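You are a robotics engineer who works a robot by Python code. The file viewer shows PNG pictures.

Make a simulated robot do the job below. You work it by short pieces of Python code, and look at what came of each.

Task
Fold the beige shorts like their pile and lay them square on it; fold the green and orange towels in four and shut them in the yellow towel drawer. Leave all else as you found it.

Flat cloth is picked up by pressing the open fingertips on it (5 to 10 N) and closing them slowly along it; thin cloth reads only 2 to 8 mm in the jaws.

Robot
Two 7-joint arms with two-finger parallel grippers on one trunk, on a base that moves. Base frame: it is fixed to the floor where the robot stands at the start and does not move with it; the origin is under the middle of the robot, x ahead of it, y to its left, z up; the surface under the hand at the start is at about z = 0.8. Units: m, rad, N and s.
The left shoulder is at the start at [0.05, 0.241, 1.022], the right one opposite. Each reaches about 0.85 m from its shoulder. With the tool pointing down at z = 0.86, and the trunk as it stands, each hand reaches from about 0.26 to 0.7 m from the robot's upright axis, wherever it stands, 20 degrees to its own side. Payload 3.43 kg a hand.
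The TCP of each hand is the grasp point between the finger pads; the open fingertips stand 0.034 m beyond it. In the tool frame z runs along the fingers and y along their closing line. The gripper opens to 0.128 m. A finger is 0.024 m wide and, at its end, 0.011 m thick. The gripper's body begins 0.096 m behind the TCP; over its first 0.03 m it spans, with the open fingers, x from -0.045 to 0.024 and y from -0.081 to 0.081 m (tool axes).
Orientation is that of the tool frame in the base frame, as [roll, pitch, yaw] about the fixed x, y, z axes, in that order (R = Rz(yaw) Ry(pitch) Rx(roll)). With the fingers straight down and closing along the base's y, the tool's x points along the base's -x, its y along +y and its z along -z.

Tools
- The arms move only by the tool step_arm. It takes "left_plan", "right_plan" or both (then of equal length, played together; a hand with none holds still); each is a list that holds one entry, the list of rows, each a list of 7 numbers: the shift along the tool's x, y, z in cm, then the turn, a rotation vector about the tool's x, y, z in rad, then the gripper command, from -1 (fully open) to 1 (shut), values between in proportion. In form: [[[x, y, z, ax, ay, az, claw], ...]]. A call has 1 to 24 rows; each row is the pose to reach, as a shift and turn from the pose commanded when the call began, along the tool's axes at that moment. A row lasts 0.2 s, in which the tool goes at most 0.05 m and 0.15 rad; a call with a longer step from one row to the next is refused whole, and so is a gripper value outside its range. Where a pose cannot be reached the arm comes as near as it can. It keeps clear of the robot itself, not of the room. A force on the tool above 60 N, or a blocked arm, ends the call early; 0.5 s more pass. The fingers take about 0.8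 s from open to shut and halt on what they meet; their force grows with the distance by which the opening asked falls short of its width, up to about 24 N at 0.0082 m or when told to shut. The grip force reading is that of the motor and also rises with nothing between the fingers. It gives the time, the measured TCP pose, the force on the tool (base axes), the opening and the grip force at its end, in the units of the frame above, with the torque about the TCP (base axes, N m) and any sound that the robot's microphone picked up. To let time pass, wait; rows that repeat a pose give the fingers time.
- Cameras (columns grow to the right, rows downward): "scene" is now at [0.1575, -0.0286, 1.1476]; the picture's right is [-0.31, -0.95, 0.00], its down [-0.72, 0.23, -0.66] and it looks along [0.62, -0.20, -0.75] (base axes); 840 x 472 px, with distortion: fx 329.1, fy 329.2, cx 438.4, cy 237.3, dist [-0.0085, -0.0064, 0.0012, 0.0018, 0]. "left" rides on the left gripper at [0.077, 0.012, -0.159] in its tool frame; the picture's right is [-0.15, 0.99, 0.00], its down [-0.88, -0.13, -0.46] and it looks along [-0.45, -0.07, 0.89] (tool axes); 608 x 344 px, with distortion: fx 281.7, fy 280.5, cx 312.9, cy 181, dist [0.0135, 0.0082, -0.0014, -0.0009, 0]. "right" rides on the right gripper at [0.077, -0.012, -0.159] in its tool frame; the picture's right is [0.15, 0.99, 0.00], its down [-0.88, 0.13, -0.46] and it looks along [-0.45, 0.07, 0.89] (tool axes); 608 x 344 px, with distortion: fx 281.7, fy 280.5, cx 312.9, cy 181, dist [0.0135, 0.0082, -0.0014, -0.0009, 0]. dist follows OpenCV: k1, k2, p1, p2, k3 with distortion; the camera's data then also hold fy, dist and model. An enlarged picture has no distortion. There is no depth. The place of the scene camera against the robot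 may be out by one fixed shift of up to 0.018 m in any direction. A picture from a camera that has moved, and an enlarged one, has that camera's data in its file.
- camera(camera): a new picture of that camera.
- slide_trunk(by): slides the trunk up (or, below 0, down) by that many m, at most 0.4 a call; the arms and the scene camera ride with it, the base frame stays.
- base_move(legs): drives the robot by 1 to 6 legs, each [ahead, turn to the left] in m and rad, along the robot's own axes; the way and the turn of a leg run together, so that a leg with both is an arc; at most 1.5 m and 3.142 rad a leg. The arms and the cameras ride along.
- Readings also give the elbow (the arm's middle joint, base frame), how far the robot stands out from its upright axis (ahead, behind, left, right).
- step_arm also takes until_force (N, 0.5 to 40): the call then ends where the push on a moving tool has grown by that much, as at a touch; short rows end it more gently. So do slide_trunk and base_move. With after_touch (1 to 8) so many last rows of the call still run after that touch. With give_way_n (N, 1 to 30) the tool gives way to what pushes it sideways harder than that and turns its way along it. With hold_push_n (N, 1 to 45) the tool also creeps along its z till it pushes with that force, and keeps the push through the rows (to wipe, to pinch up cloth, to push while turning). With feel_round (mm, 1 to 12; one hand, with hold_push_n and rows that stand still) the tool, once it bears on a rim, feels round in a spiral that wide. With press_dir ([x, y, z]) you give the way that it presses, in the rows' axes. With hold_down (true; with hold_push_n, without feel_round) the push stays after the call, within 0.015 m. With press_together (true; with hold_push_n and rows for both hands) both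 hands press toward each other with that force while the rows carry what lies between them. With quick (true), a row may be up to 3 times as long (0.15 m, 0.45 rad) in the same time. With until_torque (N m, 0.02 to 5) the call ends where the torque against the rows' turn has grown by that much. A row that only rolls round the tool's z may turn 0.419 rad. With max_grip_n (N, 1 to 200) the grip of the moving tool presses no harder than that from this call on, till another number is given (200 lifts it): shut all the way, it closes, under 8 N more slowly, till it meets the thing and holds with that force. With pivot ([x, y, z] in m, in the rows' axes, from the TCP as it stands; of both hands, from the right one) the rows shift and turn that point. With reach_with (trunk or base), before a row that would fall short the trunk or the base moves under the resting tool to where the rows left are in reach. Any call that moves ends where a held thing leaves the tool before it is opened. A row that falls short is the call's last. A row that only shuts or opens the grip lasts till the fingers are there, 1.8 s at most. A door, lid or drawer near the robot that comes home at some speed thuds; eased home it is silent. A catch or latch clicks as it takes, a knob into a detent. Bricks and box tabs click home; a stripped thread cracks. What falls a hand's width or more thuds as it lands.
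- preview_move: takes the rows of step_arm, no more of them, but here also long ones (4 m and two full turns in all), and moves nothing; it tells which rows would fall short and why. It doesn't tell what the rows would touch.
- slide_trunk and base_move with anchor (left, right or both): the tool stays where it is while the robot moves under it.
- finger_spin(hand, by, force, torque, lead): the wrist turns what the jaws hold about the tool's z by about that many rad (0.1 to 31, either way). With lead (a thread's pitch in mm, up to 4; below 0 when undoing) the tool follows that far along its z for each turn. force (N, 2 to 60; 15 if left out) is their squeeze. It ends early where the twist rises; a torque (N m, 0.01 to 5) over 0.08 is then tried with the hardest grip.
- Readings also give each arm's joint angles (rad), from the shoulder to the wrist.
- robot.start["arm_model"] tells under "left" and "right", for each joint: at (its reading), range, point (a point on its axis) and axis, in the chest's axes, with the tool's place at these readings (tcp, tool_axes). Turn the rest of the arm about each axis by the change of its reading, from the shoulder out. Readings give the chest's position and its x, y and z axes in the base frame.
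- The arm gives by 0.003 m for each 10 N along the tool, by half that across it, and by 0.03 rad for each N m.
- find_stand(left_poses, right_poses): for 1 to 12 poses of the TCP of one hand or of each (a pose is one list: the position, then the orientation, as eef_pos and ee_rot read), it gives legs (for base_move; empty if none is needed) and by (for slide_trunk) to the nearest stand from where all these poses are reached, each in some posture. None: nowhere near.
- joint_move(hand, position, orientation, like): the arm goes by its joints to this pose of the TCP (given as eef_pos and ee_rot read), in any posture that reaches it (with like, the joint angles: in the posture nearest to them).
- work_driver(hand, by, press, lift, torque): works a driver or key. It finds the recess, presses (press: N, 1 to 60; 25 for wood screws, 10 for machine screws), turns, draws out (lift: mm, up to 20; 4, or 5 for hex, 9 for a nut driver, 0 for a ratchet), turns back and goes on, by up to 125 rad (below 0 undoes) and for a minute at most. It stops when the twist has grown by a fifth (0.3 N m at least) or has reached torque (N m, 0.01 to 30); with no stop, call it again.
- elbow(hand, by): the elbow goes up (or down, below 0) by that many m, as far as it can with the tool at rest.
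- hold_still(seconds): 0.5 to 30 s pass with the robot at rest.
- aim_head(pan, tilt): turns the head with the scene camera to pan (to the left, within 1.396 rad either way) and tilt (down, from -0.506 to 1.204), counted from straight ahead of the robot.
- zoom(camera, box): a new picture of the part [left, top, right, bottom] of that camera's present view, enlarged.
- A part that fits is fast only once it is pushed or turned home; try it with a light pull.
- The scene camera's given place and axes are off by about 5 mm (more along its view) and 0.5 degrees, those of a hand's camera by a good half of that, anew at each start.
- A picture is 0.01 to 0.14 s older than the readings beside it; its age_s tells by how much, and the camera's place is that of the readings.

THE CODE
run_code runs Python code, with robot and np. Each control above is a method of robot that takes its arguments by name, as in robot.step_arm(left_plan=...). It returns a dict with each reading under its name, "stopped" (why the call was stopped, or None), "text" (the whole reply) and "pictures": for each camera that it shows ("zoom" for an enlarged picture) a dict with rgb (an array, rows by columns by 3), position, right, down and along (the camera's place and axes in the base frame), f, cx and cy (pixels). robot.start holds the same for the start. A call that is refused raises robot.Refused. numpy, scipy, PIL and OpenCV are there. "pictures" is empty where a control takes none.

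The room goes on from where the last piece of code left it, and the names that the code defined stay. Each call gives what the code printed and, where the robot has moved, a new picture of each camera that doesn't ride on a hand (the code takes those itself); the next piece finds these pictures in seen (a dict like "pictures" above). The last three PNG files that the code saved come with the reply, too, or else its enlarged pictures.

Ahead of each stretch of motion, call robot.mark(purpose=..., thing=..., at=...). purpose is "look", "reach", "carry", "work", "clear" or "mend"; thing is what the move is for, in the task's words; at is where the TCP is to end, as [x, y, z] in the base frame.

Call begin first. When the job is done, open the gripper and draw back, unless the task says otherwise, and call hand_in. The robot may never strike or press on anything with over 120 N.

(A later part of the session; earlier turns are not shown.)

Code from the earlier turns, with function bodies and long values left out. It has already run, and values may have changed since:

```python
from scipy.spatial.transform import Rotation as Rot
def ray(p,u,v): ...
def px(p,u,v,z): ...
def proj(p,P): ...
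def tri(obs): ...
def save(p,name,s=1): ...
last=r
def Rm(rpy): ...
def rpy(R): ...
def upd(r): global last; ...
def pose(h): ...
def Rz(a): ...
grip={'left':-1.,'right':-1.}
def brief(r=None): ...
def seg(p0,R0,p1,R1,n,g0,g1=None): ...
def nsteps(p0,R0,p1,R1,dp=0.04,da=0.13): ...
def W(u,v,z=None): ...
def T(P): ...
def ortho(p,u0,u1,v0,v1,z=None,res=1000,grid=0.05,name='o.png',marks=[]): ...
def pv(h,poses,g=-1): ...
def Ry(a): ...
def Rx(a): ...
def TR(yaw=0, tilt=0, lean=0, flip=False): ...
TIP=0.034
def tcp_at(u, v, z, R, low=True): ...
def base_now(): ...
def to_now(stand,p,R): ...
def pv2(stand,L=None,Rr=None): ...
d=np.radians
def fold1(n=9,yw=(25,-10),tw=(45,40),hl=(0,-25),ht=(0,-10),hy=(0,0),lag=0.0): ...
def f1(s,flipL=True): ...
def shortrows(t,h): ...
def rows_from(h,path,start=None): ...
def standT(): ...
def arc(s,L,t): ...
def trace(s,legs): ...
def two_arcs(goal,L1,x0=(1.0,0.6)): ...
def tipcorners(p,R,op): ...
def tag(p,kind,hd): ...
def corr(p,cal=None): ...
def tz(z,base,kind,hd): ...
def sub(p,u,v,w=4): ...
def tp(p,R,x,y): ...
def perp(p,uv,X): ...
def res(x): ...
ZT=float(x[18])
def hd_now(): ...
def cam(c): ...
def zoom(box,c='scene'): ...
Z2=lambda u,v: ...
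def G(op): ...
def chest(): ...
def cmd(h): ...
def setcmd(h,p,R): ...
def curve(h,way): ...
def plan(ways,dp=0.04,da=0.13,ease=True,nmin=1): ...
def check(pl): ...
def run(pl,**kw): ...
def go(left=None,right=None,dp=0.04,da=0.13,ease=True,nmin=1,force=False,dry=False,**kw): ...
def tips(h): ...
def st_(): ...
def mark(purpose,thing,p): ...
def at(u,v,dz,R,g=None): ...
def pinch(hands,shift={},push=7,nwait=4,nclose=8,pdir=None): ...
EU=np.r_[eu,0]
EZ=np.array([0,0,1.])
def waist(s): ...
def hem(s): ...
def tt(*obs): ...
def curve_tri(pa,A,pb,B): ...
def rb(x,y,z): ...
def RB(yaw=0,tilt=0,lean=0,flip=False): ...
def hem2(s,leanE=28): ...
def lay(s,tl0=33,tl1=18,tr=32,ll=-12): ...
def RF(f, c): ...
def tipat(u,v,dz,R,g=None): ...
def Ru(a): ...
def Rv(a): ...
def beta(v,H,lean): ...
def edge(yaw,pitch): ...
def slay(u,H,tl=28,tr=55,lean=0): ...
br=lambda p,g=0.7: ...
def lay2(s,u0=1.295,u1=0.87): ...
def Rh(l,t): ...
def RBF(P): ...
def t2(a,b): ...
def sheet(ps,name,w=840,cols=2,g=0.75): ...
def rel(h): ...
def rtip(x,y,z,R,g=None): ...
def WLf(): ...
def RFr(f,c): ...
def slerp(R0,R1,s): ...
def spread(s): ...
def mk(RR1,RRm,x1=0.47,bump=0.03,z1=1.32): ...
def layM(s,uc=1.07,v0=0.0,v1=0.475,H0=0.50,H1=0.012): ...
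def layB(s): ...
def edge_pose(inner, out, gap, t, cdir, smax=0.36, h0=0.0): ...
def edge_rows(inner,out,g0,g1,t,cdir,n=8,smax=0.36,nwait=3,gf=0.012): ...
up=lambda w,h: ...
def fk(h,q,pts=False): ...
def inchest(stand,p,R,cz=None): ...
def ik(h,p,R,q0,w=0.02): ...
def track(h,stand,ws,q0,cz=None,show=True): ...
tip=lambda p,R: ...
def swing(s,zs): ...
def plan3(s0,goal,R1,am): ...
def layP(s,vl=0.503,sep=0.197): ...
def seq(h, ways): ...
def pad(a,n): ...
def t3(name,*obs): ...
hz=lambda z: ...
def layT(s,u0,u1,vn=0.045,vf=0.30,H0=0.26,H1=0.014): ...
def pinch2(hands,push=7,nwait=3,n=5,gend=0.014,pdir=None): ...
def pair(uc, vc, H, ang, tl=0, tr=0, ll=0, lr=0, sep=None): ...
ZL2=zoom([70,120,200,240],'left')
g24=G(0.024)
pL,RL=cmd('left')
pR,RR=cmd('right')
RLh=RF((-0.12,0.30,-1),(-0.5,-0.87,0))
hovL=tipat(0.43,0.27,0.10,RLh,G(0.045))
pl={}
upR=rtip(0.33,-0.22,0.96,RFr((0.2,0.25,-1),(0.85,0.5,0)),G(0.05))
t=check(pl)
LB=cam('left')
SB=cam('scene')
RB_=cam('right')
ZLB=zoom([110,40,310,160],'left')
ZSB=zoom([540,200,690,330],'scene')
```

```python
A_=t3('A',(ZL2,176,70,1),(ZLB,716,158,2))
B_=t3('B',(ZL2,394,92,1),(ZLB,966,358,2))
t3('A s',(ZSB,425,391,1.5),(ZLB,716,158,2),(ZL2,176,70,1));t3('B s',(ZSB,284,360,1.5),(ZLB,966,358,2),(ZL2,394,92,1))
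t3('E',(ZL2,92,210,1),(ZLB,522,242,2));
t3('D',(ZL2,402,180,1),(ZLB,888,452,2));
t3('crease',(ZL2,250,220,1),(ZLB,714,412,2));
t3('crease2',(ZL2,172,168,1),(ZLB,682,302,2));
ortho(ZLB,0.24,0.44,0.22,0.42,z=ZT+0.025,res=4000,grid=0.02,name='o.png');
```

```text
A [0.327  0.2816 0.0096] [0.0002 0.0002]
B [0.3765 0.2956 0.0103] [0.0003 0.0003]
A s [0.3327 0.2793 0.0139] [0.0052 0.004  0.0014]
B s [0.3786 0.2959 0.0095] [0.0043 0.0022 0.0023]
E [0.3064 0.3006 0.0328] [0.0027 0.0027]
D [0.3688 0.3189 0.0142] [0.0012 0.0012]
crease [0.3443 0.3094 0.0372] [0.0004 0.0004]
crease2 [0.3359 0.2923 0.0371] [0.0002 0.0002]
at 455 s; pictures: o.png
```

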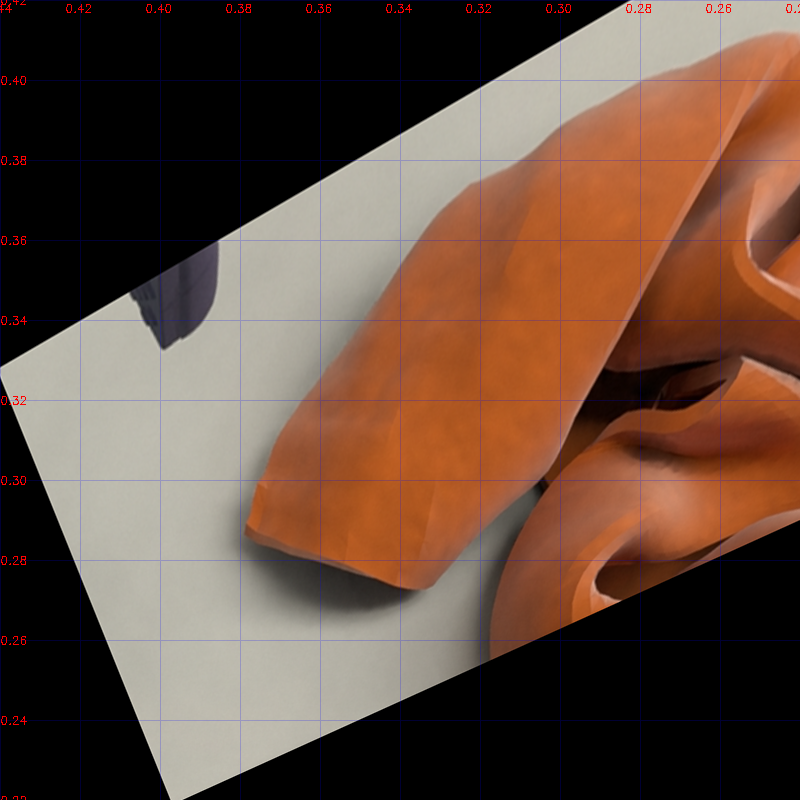

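```python
z1=zoom([440,45,560,115],'right');z2=zoom([215,55,295,135],'left');z3=zoom([630,270,700,325],'scene');z4=zoom([540,240,600,280],'scene');z5=zoom([360,385,420,420],'scene');z6=zoom([380,235,440,270],'scene')
sheet([z1,z2,z3,z4,z5,z6],'s.png',g=0.9)
```

```text
at 455 s; pictures: s.png
```

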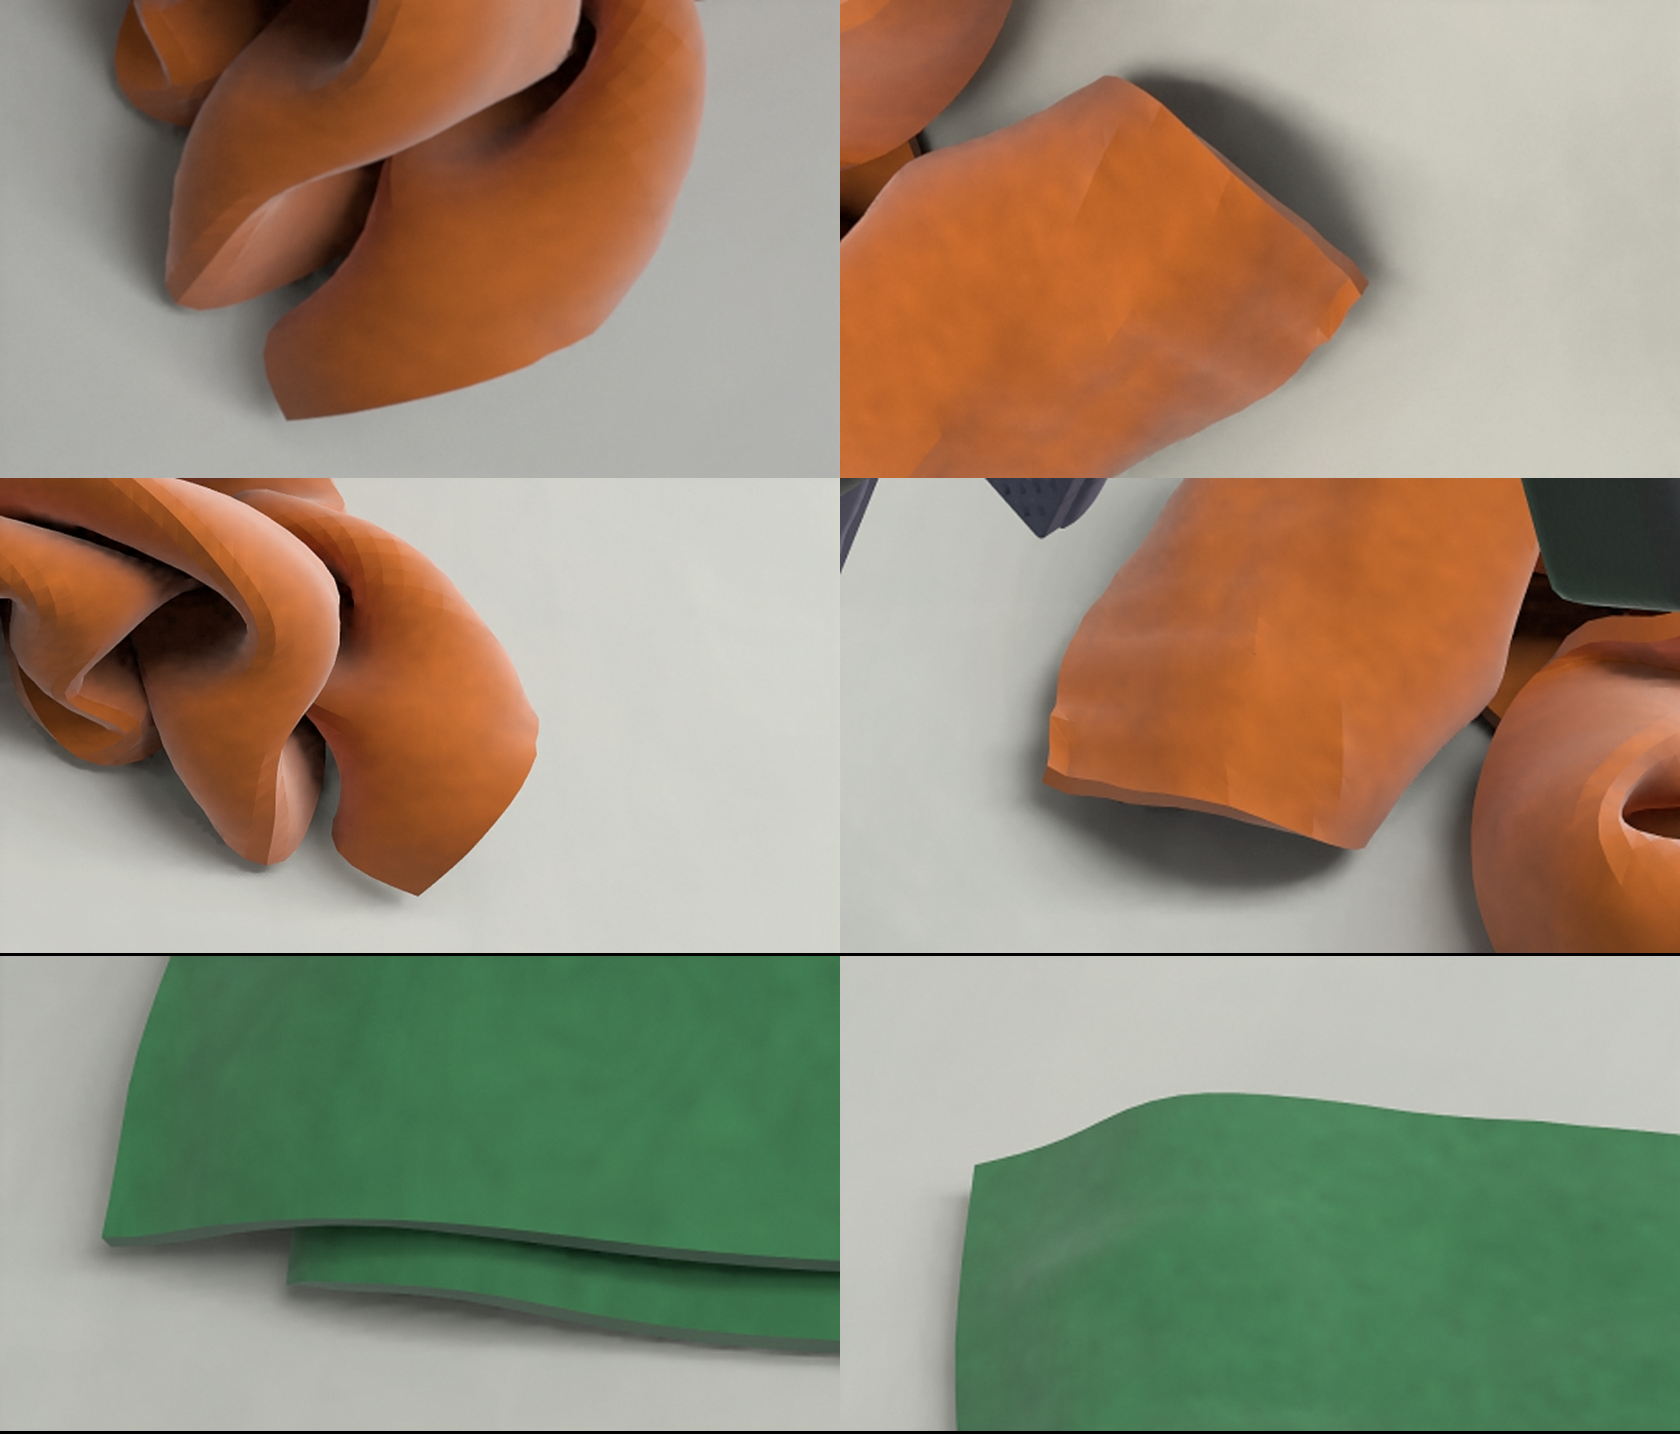

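```python
s1=840/z1['rgb'].shape[1];s3=840/z3['rgb'].shape[1]
K_=t3('K',(z1,288,420,s1),(z3,418,417,s3))
t3('M',(z1,597,332,s1),(z3,536,277,s3));t3('N',(z1,264,352,s1),(z3,333,357,s3));t3('F',(z1,195,309,s1),(z3,266,386,s3));t3('notch',(z1,385,160,s1),(z3,305,237,s3))
print(T(px(z1,288/s1,420/s1,ZT+0.002)),T(px(z3,418/s3,417/s3,ZT+0.002)),T(z1['position']),T(z3['position']))
zr=zoom([400,0,580,130],'right')
ortho(zr,0.10,0.30,0.14,0.34,z=ZT+0.015,res=4000,grid=0.02,name='o.png');ortho(ZSB,0.10,0.30,0.14,0.34,z=ZT+0.015,res=4000,grid=0.02,name='o2.png');
```

```text
K [ 0.1974  0.1865 -0.0082] [0.004 0.004]
M [ 0.1583  0.222  -0.0082] [0.001 0.001]
N [ 0.2104  0.1959 -0.0049] [0.007 0.007]
F [ 0.2196  0.1983 -0.0179] [0.0044 0.0044]
notch [0.2106 0.2258 0.0008] [0.0021 0.0021]
[0.1995 0.1798 0.8012] [0.2067 0.185  0.8012] [0.3375 0.0712 1.1604] [ 0.6057 -0.0848  1.3356]
at 455 s; pictures: o.png, o2.png
```

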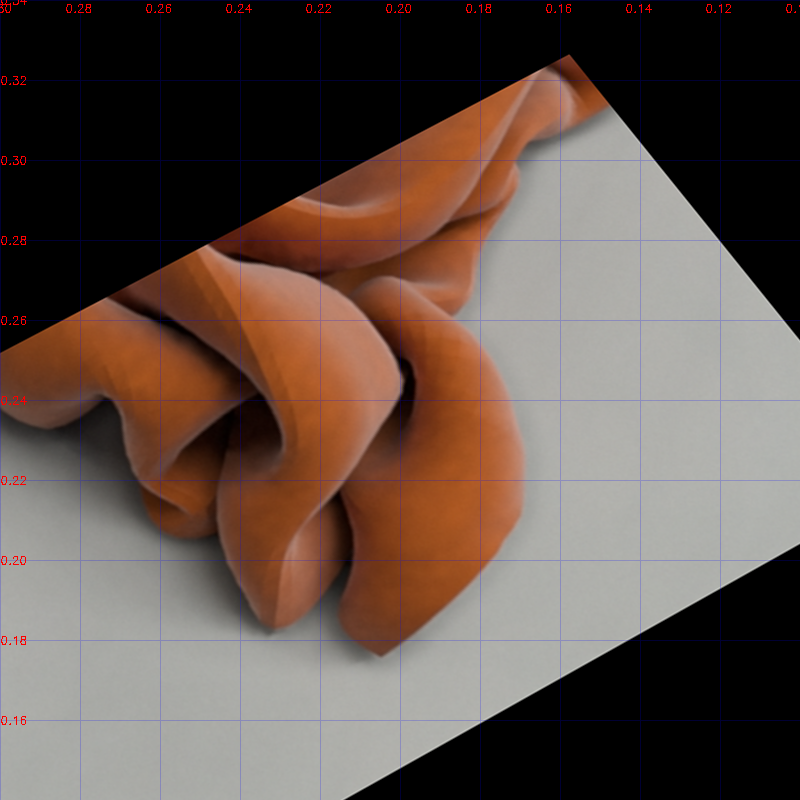

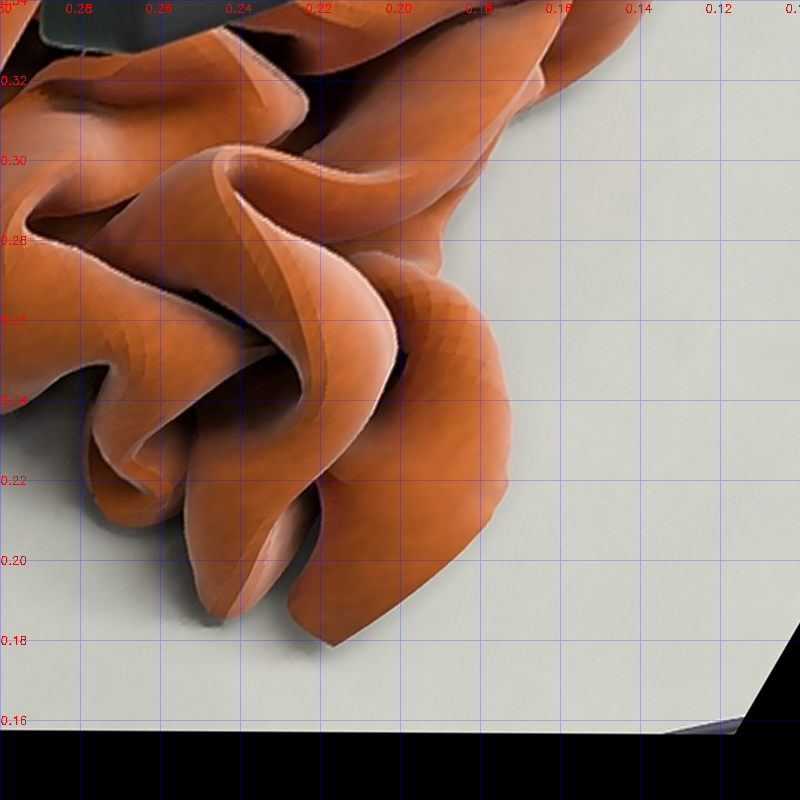

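```python
s0=standT();s1_=np.array([s0[0],s0[1],d(-38)])
inner=(0.192,0.216);outd=np.array([-0.15,-0.989]);cdir=(-0.989,0.15,0)
e0=edge_pose(inner,outd,0.047,0.005,cdir)
hovR=(e0[0]+EZ*0.07,e0[1],e0[2])
def HP(u,v,H,head,tilt,g=None):
    # fingers along table heading 'head' (deg from +v to +u), tilted up from straight down, camera on top
    a=d(head);t=d(tilt);f=(np.sin(a)*np.sin(t),np.cos(a)*np.sin(t),-np.cos(t));c=(np.sin(a)*np.cos(t),np.cos(a)*np.cos(t),np.sin(t))
    return tipat(u,v,H,RF(f,c),g)
ws=[hovR,e0,HP(0.21,0.22,0.2,-65,15),HP(0.25,0.21,0.42,-40,40),HP(0.27,0.19,0.60,-20,65)]
q=track('right',s0,ws,last['right_joint angles']);print('turned');track('right',s1_,[ws[-1]],q)
wl=[HP(0.44,0.24,0.18,-110,35),HP(0.45,0.21,0.28,-90,85)]
q=track('left',s0,wl,last['left_joint angles']);print('turned');track('left',s1_,[wl[-1],HP(0.30,0.19,0.29,-90,90)],q)
```

```text
r [ 1.83  1.01 -2.17  1.66 -1.49  1.09  1.86] 0.0 elbow [ 0.23 -0.49  0.03] wrist [ 0.47 -0.36 -0.08]
  r [ 1.67  0.95 -2.2   1.57 -1.53  0.93  1.87] 0.0 elbow [ 0.24 -0.48  0.01] wrist [ 0.47 -0.36 -0.15]
  r [ 2.08  0.82 -2.14  1.71 -1.51  1.41  1.79] 0.0 elbow [ 0.25 -0.46  0.1 ] wrist [ 0.48 -0.27  0.04]
  r [ 2.5   0.8  -1.97  1.97 -1.59  1.63  1.56] 0.0 elbow [ 0.19 -0.45  0.18] wrist [ 0.35 -0.2   0.21]
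  r [ 2.76  0.94 -1.79  2.05 -1.69  1.56  1.2 ] 0.0 elbow [ 0.13 -0.48  0.18] wrist [ 0.24 -0.22  0.3 ]
turned
  r [ 2.49  0.45 -1.67  1.72 -1.69  1.14  1.13] 0.0 elbow [ 0.23 -0.36  0.23] wrist [ 0.32 -0.08  0.3 ]
  l [ 1.31  0.22 -1.21  1.27 -1.48  1.34 -0.8 ] 0.0 elbow [ 0.35  0.29 -0.07] wrist [ 0.53  0.06 -0.02]
  l [ 0.67  0.52 -0.77  1.84 -1.33  0.7  -0.87] 0.0 elbow [ 0.23  0.38 -0.21] wrist [ 0.43  0.18 -0.12]
turned
  l [-0.2   0.74  0.18  2.28 -1.43  0.72 -0.77] 0.0 elbow [ 0.02  0.45 -0.23] wrist [ 0.29  0.36 -0.12]
  l [ 0.2   0.32 -0.24  2.09 -1.98  0.75 -0.57] 0.0 elbow [ 0.13  0.33 -0.29] wrist [ 0.36  0.23 -0.13]
at 455 s; pictures: none, as the robot has not moved
```

```python
mark('reach','orange towel',e0[0])
go(right=[hovR]);st_()
RC=cam('right');zr=zoom([190,70,450,220],'right')
sheet([RC,zr],'s.png',g=0.9)
ortho(zr,0.10,0.30,0.12,0.32,z=ZT+0.008,res=4000,grid=0.02,name='o.png',marks=[inner,np.array(inner)+outd*0.047]);
```

```text
t 458.8 stand [ 0.6107 -0.2404 -0.1546] chest z 1.2179
  left tip [0.4239 0.2607 0.8928] F [0.1, -2.5, -0.9] open 0.0446 ff 0.1 q [1.438, -0.072, -1.613, 1.23, -1.965, 1.358, -1.098]
  right tip [0.1886 0.1912 0.8686] F [0.4, 0.7, 0.5] open 0.0468 ff 0.1 q [1.782, 1.038, -2.115, 1.665, -1.518, 1.114, 1.868]
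at 459 s; pictures: scene, s.png, o.png
```

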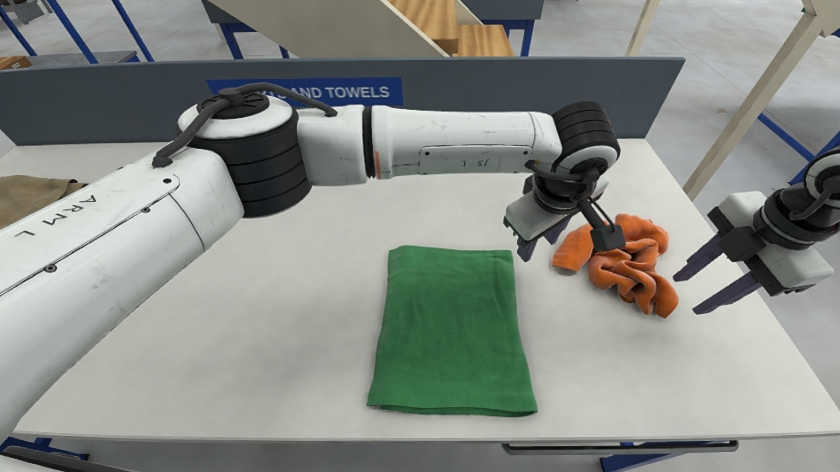

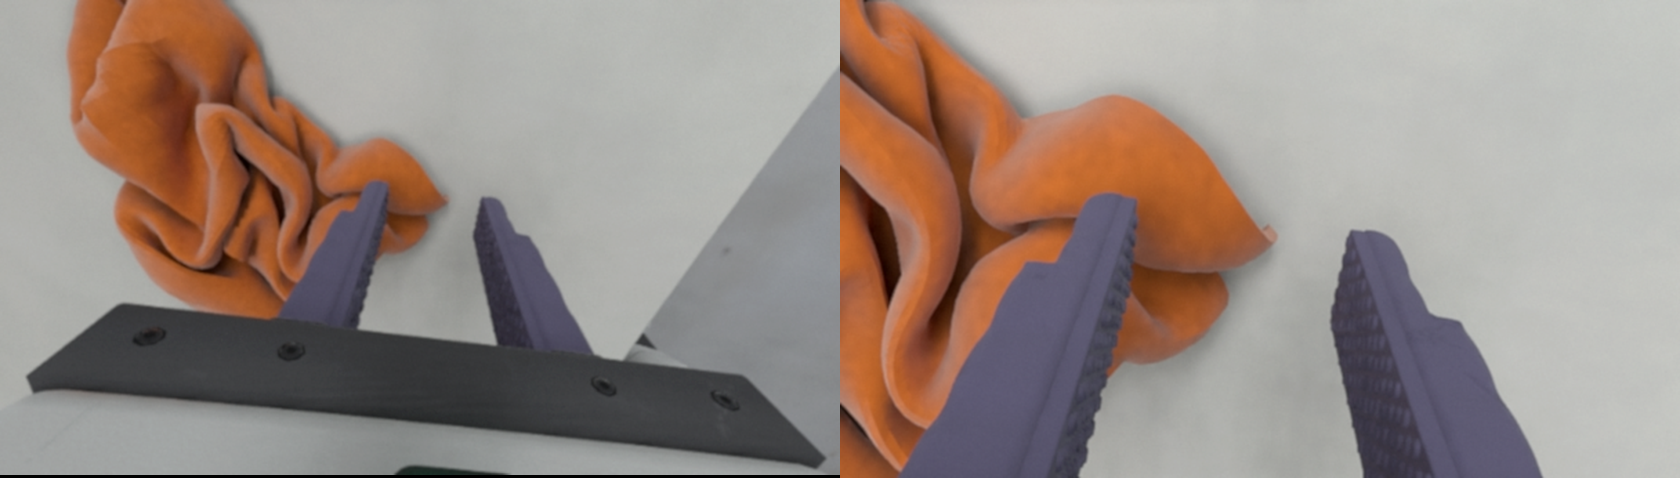

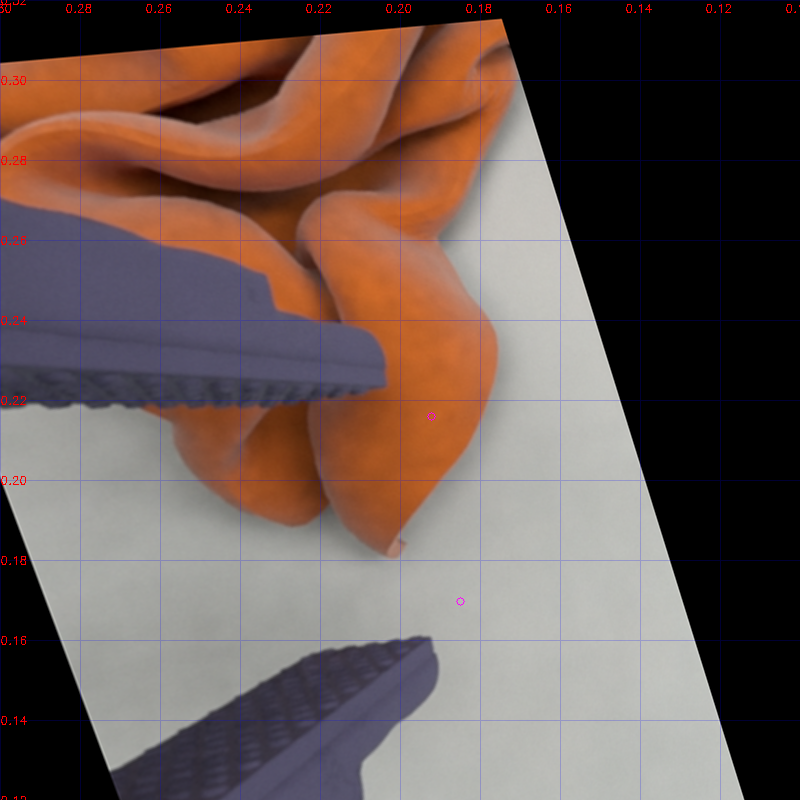

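```python
za=zoom([270,95,370,175],'right');zb=zoom([305,132,341,160],'right');zc=zoom([30,0,220,150],'right')
sheet([za,zb,zc],'s.png',g=0.8)
```

```text
at 459 s; pictures: s.png
```

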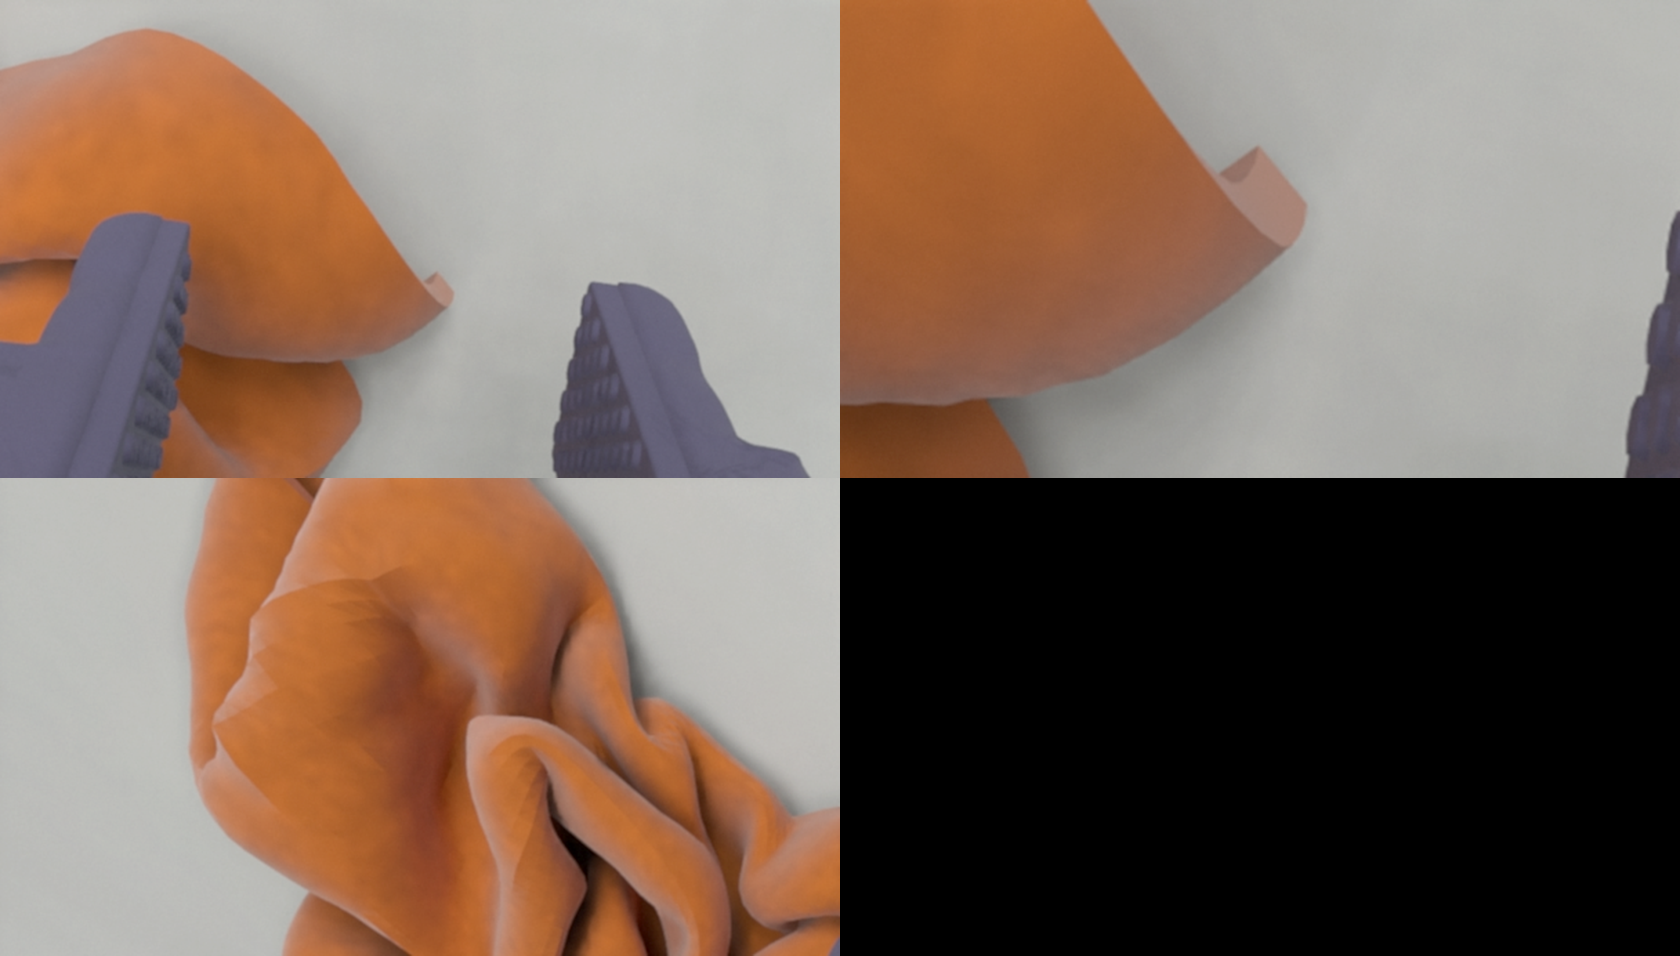

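```python
inner=(0.195,0.219);outd=np.array([-0.08,-0.997]);cdir=(-0.997,0.08,0)
e0=edge_pose(inner,outd,0.047,0.005,cdir)
mark('reach','orange towel',e0[0])
go(right=[(e0[0]+EZ*0.005,e0[1],e0[2])],dp=0.02,nmin=4)
st_()
P=[(e0[0]+EZ*0.005,e0[1],e0[2])]
r=pinch2(['right'],push=7,nwait=4,n=6,gend=0.013);st_()
RC=cam('right');zr=zoom([190,90,450,240],'right');zs=zoom([560,200,760,340],'scene')
sheet([RC,zr,zs],'s.png',g=0.9)
```

```text
t 460.0 stand [ 0.6107 -0.2404 -0.1546] chest z 1.2187
  left tip [0.4242 0.2601 0.8933] F [0.0, -2.2, -0.9] open 0.0446 ff 0.0 q [1.438, -0.072, -1.613, 1.23, -1.965, 1.356, -1.098]
  right tip [0.1934 0.1947 0.8059] F [-0.5, 0.4, 4.5] open 0.0466 ff 0.1 q [1.655, 0.965, -2.162, 1.593, -1.573, 0.951, 1.974]
t 468.6 stand [ 0.6107 -0.2404 -0.1546] chest z 1.2186
  left tip [0.4242 0.2604 0.8931] F [-0.1, -2.2, -0.9] open 0.0446 ff 0.0 q [1.438, -0.072, -1.613, 1.23, -1.965, 1.356, -1.098]
  right tip [0.1936 0.1967 0.8069] F [0.9, -2.5, 7.1] open 0.0083 ff 10.5 q [1.655, 0.962, -2.159, 1.592, -1.576, 0.956, 1.972]
at 469 s; pictures: scene, s.png
```

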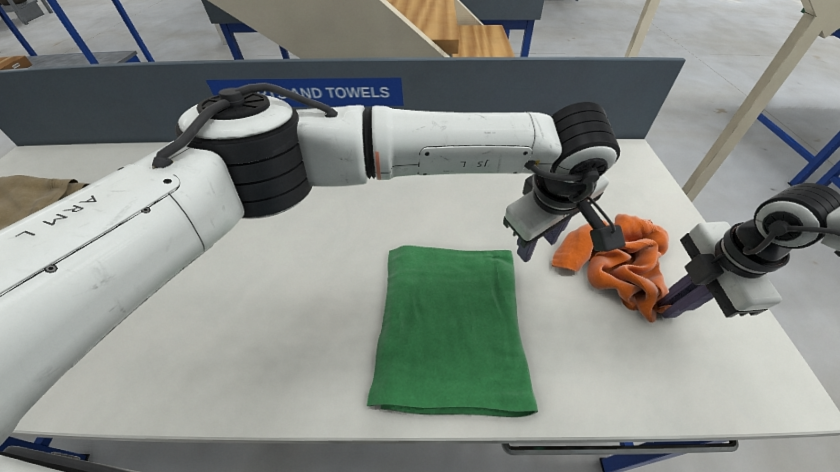

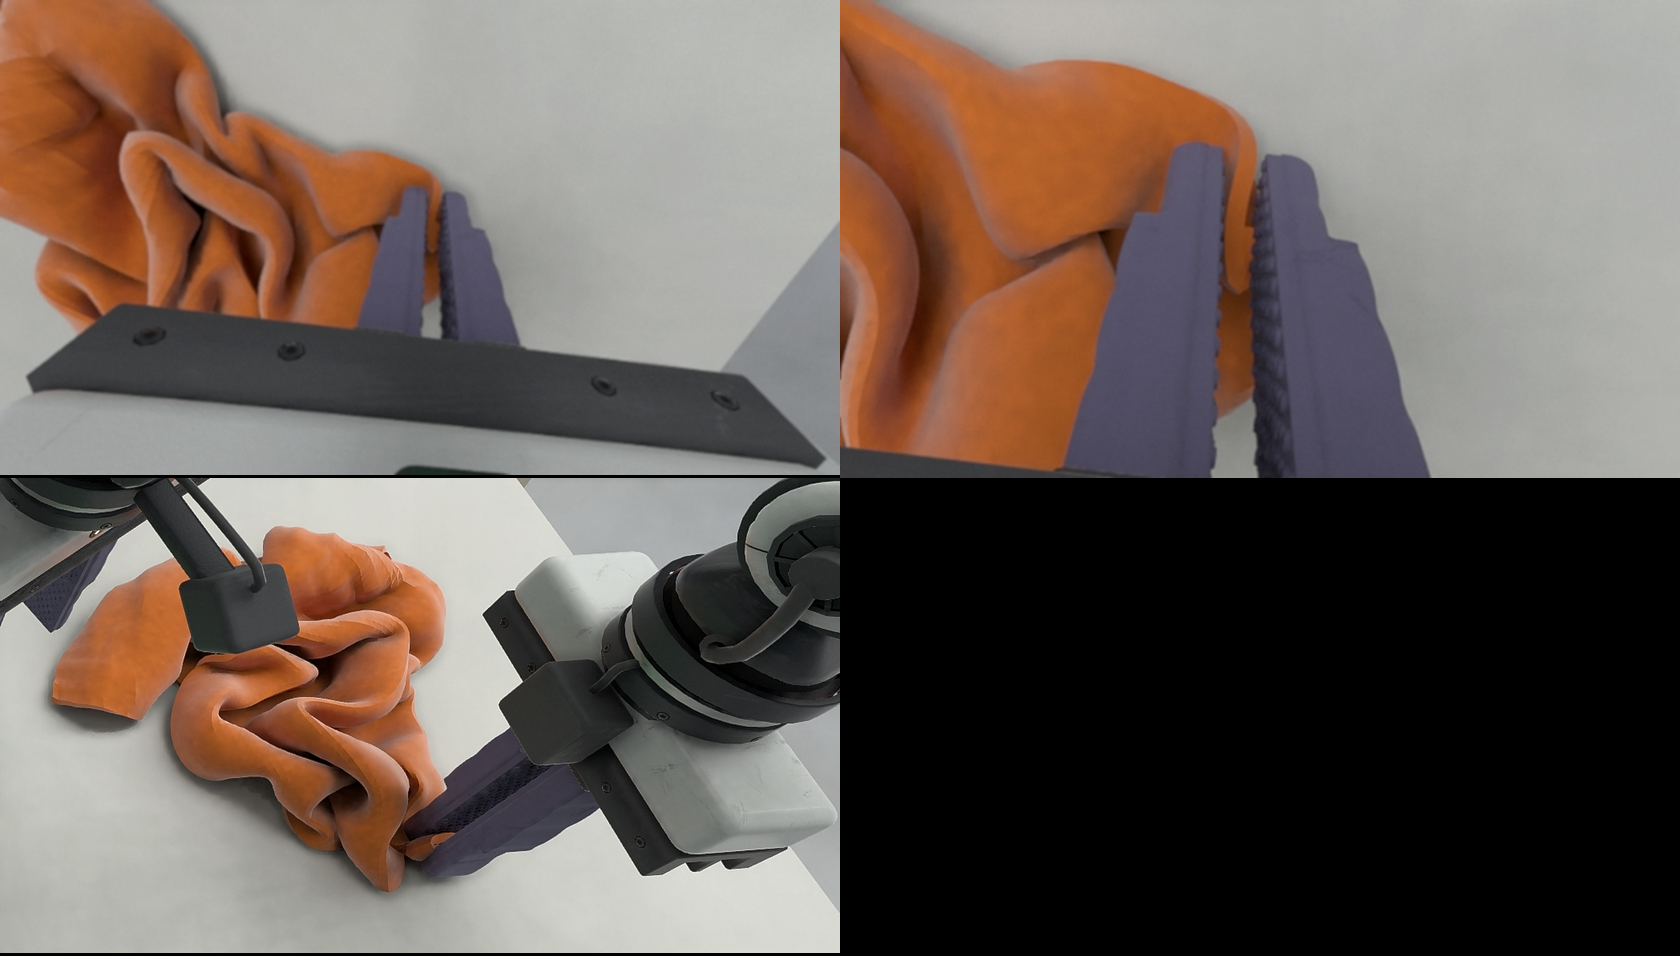

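```python
grip['right']=1.0
p,R=cmd('right')
wr=[(p+EZ*0.05,R,1),HP(0.21,0.22,0.2,-70,15,1),HP(0.25,0.21,0.42,-45,40,1),HP(0.27,0.19,0.60,-20,65,1)]
pL,RL=cmd('left')
wl=[(pL+EZ*0.005,RL,G(0.045)),HP(0.44,0.26,0.14,-135,20,G(0.05)),HP(0.45,0.235,0.21,-110,50,G(0.055)),HP(0.46,0.21,0.28,-90,85,G(0.06))]
go(left=wl,right=wr,dp=0.035,dry=True)
mark('carry','orange towel',wr[-1][0])
go(left=wl,right=wr,dp=0.035);st_()
S=cam('scene');L=cam('left');R_=cam('right');sheet([S,L,R_],'s.png')
```

```text
20 rows: every row is in reach
t 473.7 stand [ 0.6107 -0.2404 -0.1546] chest z 1.218
  left tip [0.4598 0.2102 1.0662] F [0.4, -3.6, 0.4] open 0.0598 ff 0.0 q [0.696, 0.574, -0.819, 1.854, -1.272, 0.654, -0.89]
  right tip [0.271  0.1884 1.3847] F [-0.6, 3.3, 0.9] open 0.007 ff 7.7 q [2.662, 0.949, -1.684, 2.051, -1.73, 1.623, 1.19]
at 474 s; pictures: scene, s.png
```

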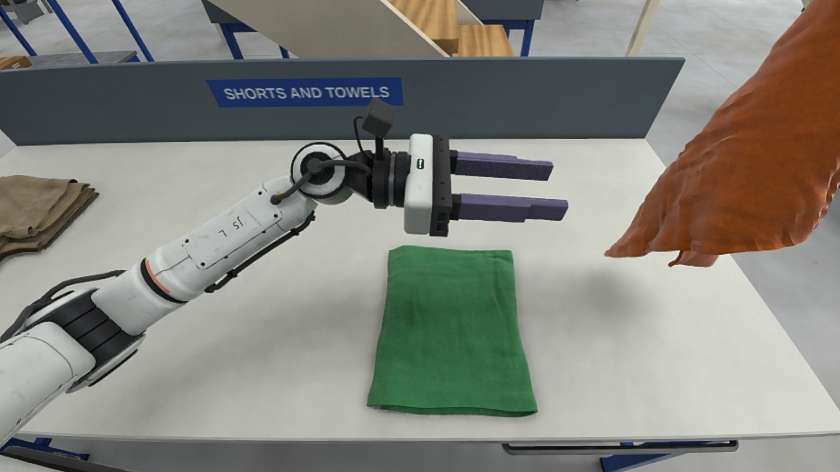

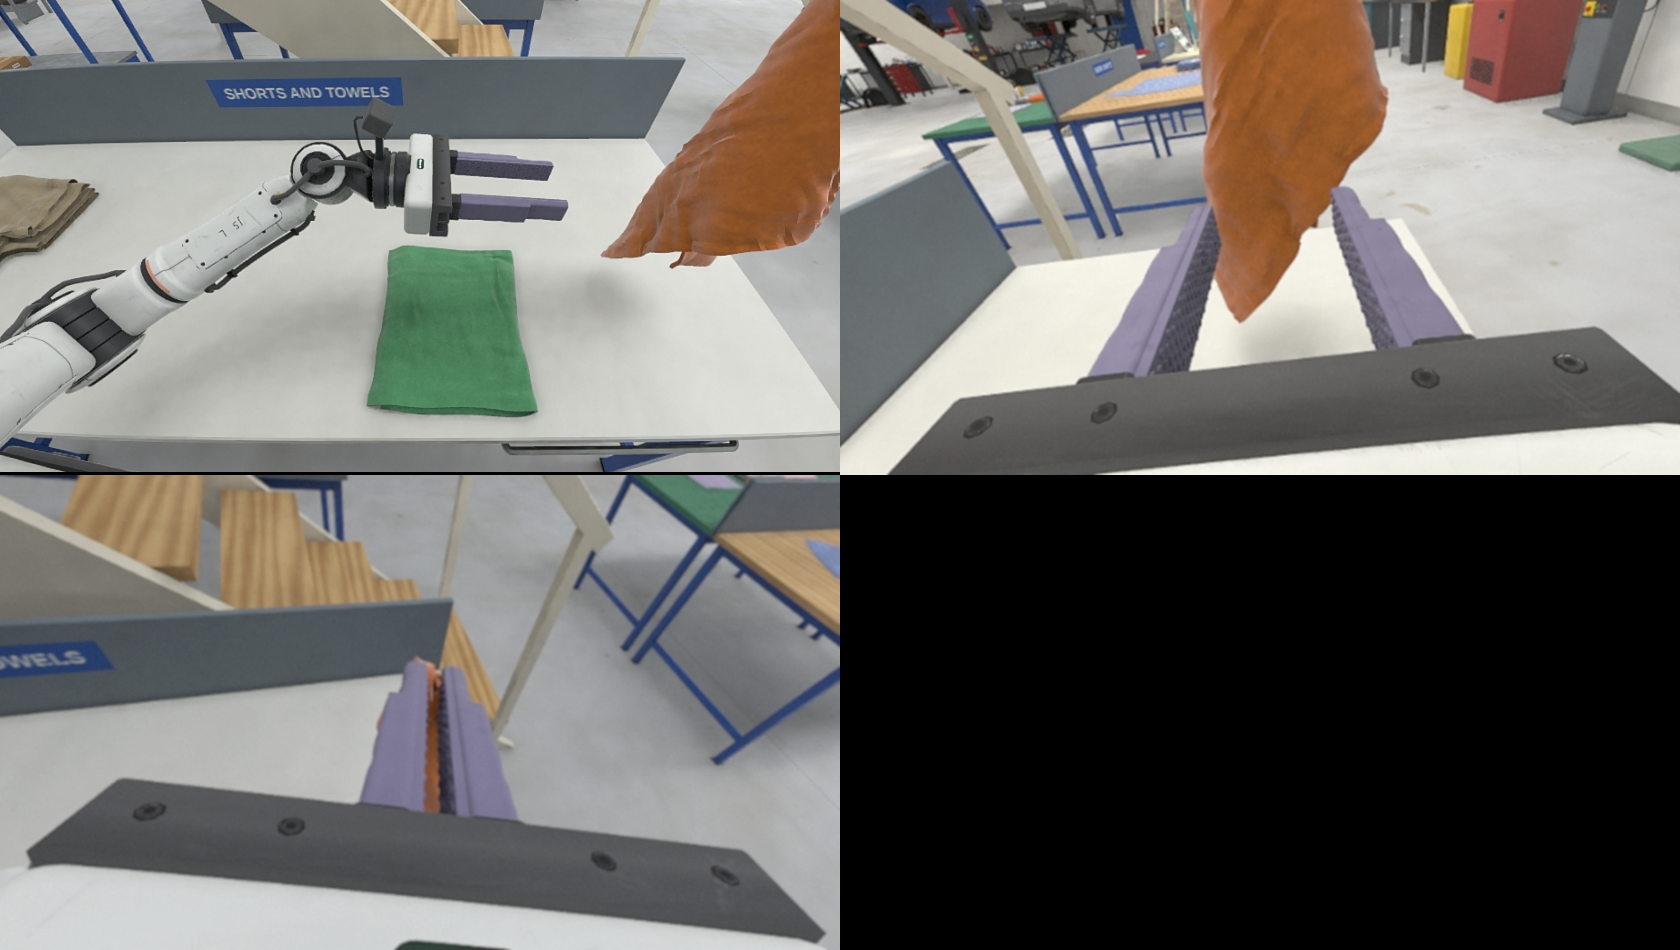

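```python
Sh0=cam('scene');Lh0=cam('left')
z1=zoom([580,60,840,290],'scene');z2=zoom([200,0,460,240],'left')
sheet([z1,z2],'s.png',w=900,g=0.7)
save(br(Sh0),'a.png',1.5);save(br(Lh0),'b.png',2)
```

```text
at 477 s; pictures: s.png, a.png, b.png
```

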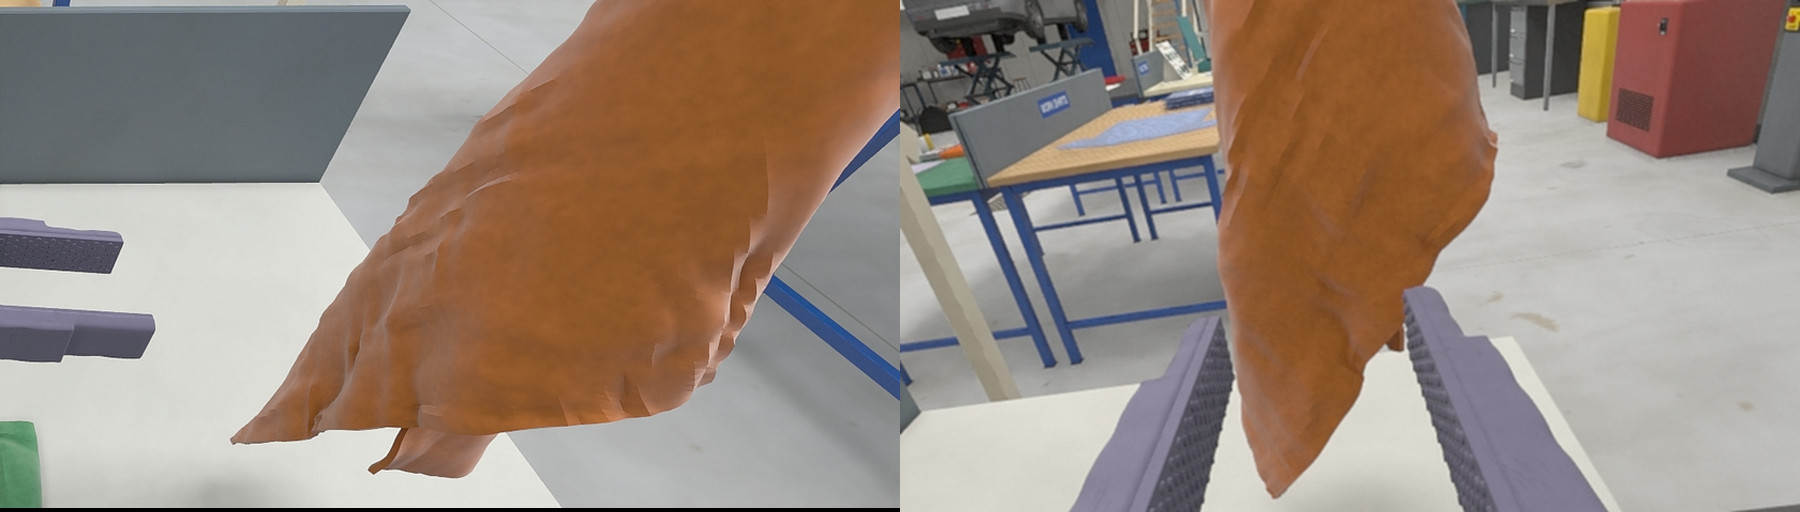

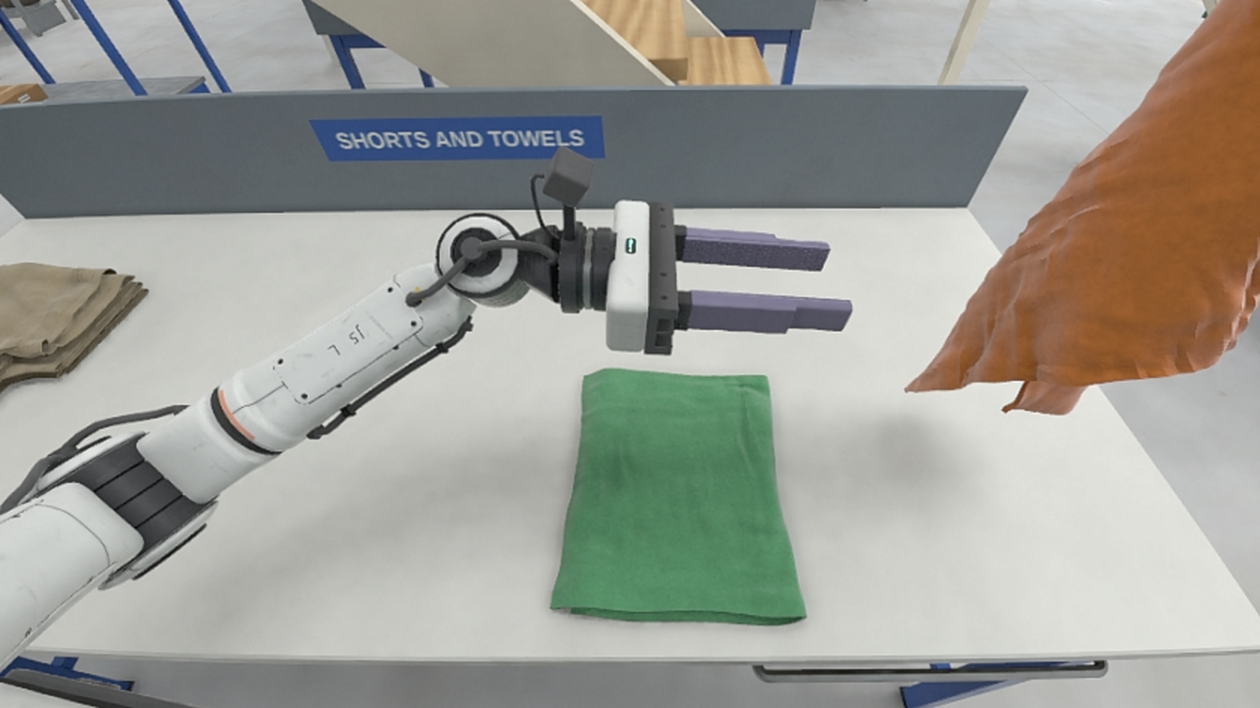

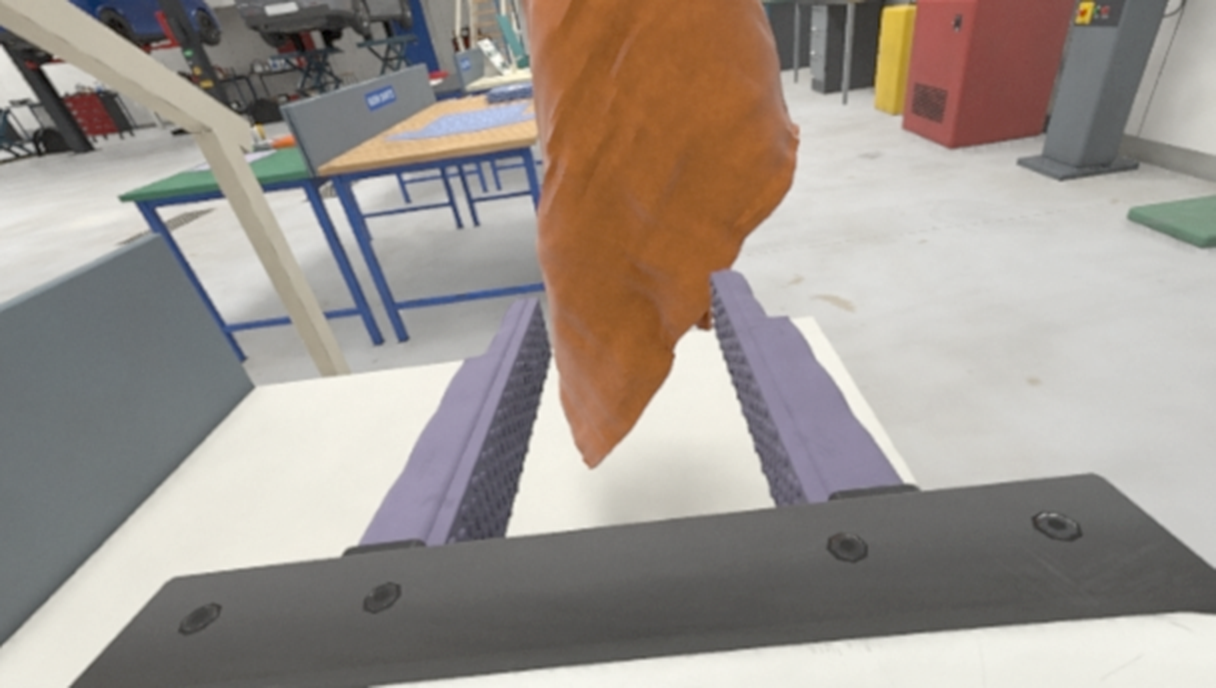

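```python
s1=900/z1['rgb'].shape[1];s2=900/z2['rgb'].shape[1]
t3('low',(z1,232,441,s1),(z2,377,496,s2));t3('c2',(z1,372,470,s1),(z2,497,350,s2));t3('kink',(z1,716,376,s1),(z2,596,142,s2));t3('k2',(z1,690,403,s1),(z2,592,190,s2));t3('k3',(z1,314,434,s1),(z2,463,375,s2));t3('k4',(z1,420,427,s1),(z2,535,262,s2))
print(T(tip(*pose('right')))-[0,0,ZT])
R_=cam('right');zr=zoom([220,100,400,260],'right');save(br(zr),'a.png',1.5)
```

```text
low [0.3126 0.2656 0.0721] [0.0018 0.0018]
c2 [0.2951 0.1676 0.1721] [0.0021 0.0021]
kink [0.2604 0.1049 0.3038] [0.0164 0.0164]
k2 [0.2526 0.1069 0.2782] [0.0212 0.0212]
k3 [0.323  0.193  0.1745] [0.0008 0.0008]
k4 [0.3178 0.1453 0.2412] [0.0001 0.0001]
[0.2693 0.1932 0.5964]
at 481 s; pictures: a.png
```

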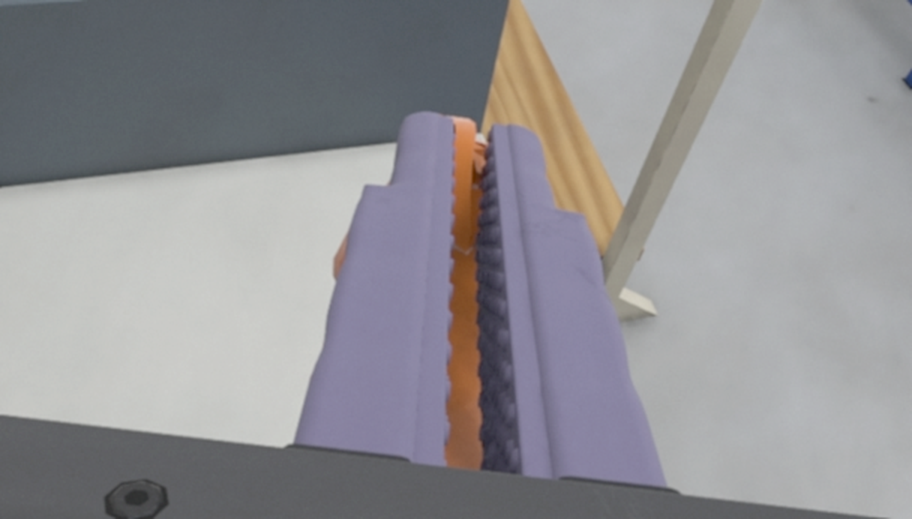

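```python
for nm,(x,y) in (('right bit',(641,255)),('left bit',(335,265)),('top bit',(483,150))):
    print(nm,[np.round(T(px(zr,x/1.5,y/1.5,ZT+H)),3).tolist() for H in(0.45,0.33,0.2,0.07)])
zr2=zoom([325,160,365,205],'right');save(br(zr2),'a.png',1.2)
print(T(R_['position'])-[0,0,ZT])
for P in [(0.3126,0.2656,0.0721),(0.295,0.1676,0.172),(0.26,0.105,0.30),(0.22,0.26,0.33),(0.20,0.2,0.33)]:
    print(P,proj(R_,W(P[0],P[1],ZT+P[2])).round(),proj(Sh0,W(P[0],P[1],ZT+P[2])).round())
save(br(R_),'b.png',2)
```

```text
right bit [[0.149, 0.258, 1.249], [0.077, 0.336, 1.129], [-0.002, 0.421, 0.999], [-0.081, 0.506, 0.869]]
left bit [[0.277, 0.277, 1.249], [0.257, 0.363, 1.129], [0.234, 0.456, 0.999], [0.212, 0.549, 0.869]]
top bit [[0.199, 0.328, 1.249], [0.147, 0.435, 1.129], [0.09, 0.55, 0.999], [0.033, 0.666, 0.869]]
[0.3279 0.0652 0.745 ]
(0.3126, 0.2656, 0.0721) [[254. 285.]] [[605. 258.]]
(0.295, 0.1676, 0.172) [[271. 320.]] [[670. 272.]]
(0.26, 0.105, 0.3) [[307. 341.]] [[809. 248.]]
(0.22, 0.26, 0.33) [[307. 228.]] [[766. 129.]]
(0.2, 0.2, 0.33) [[330. 259.]] [[821. 160.]]
at 483 s; pictures: a.png, b.png
```

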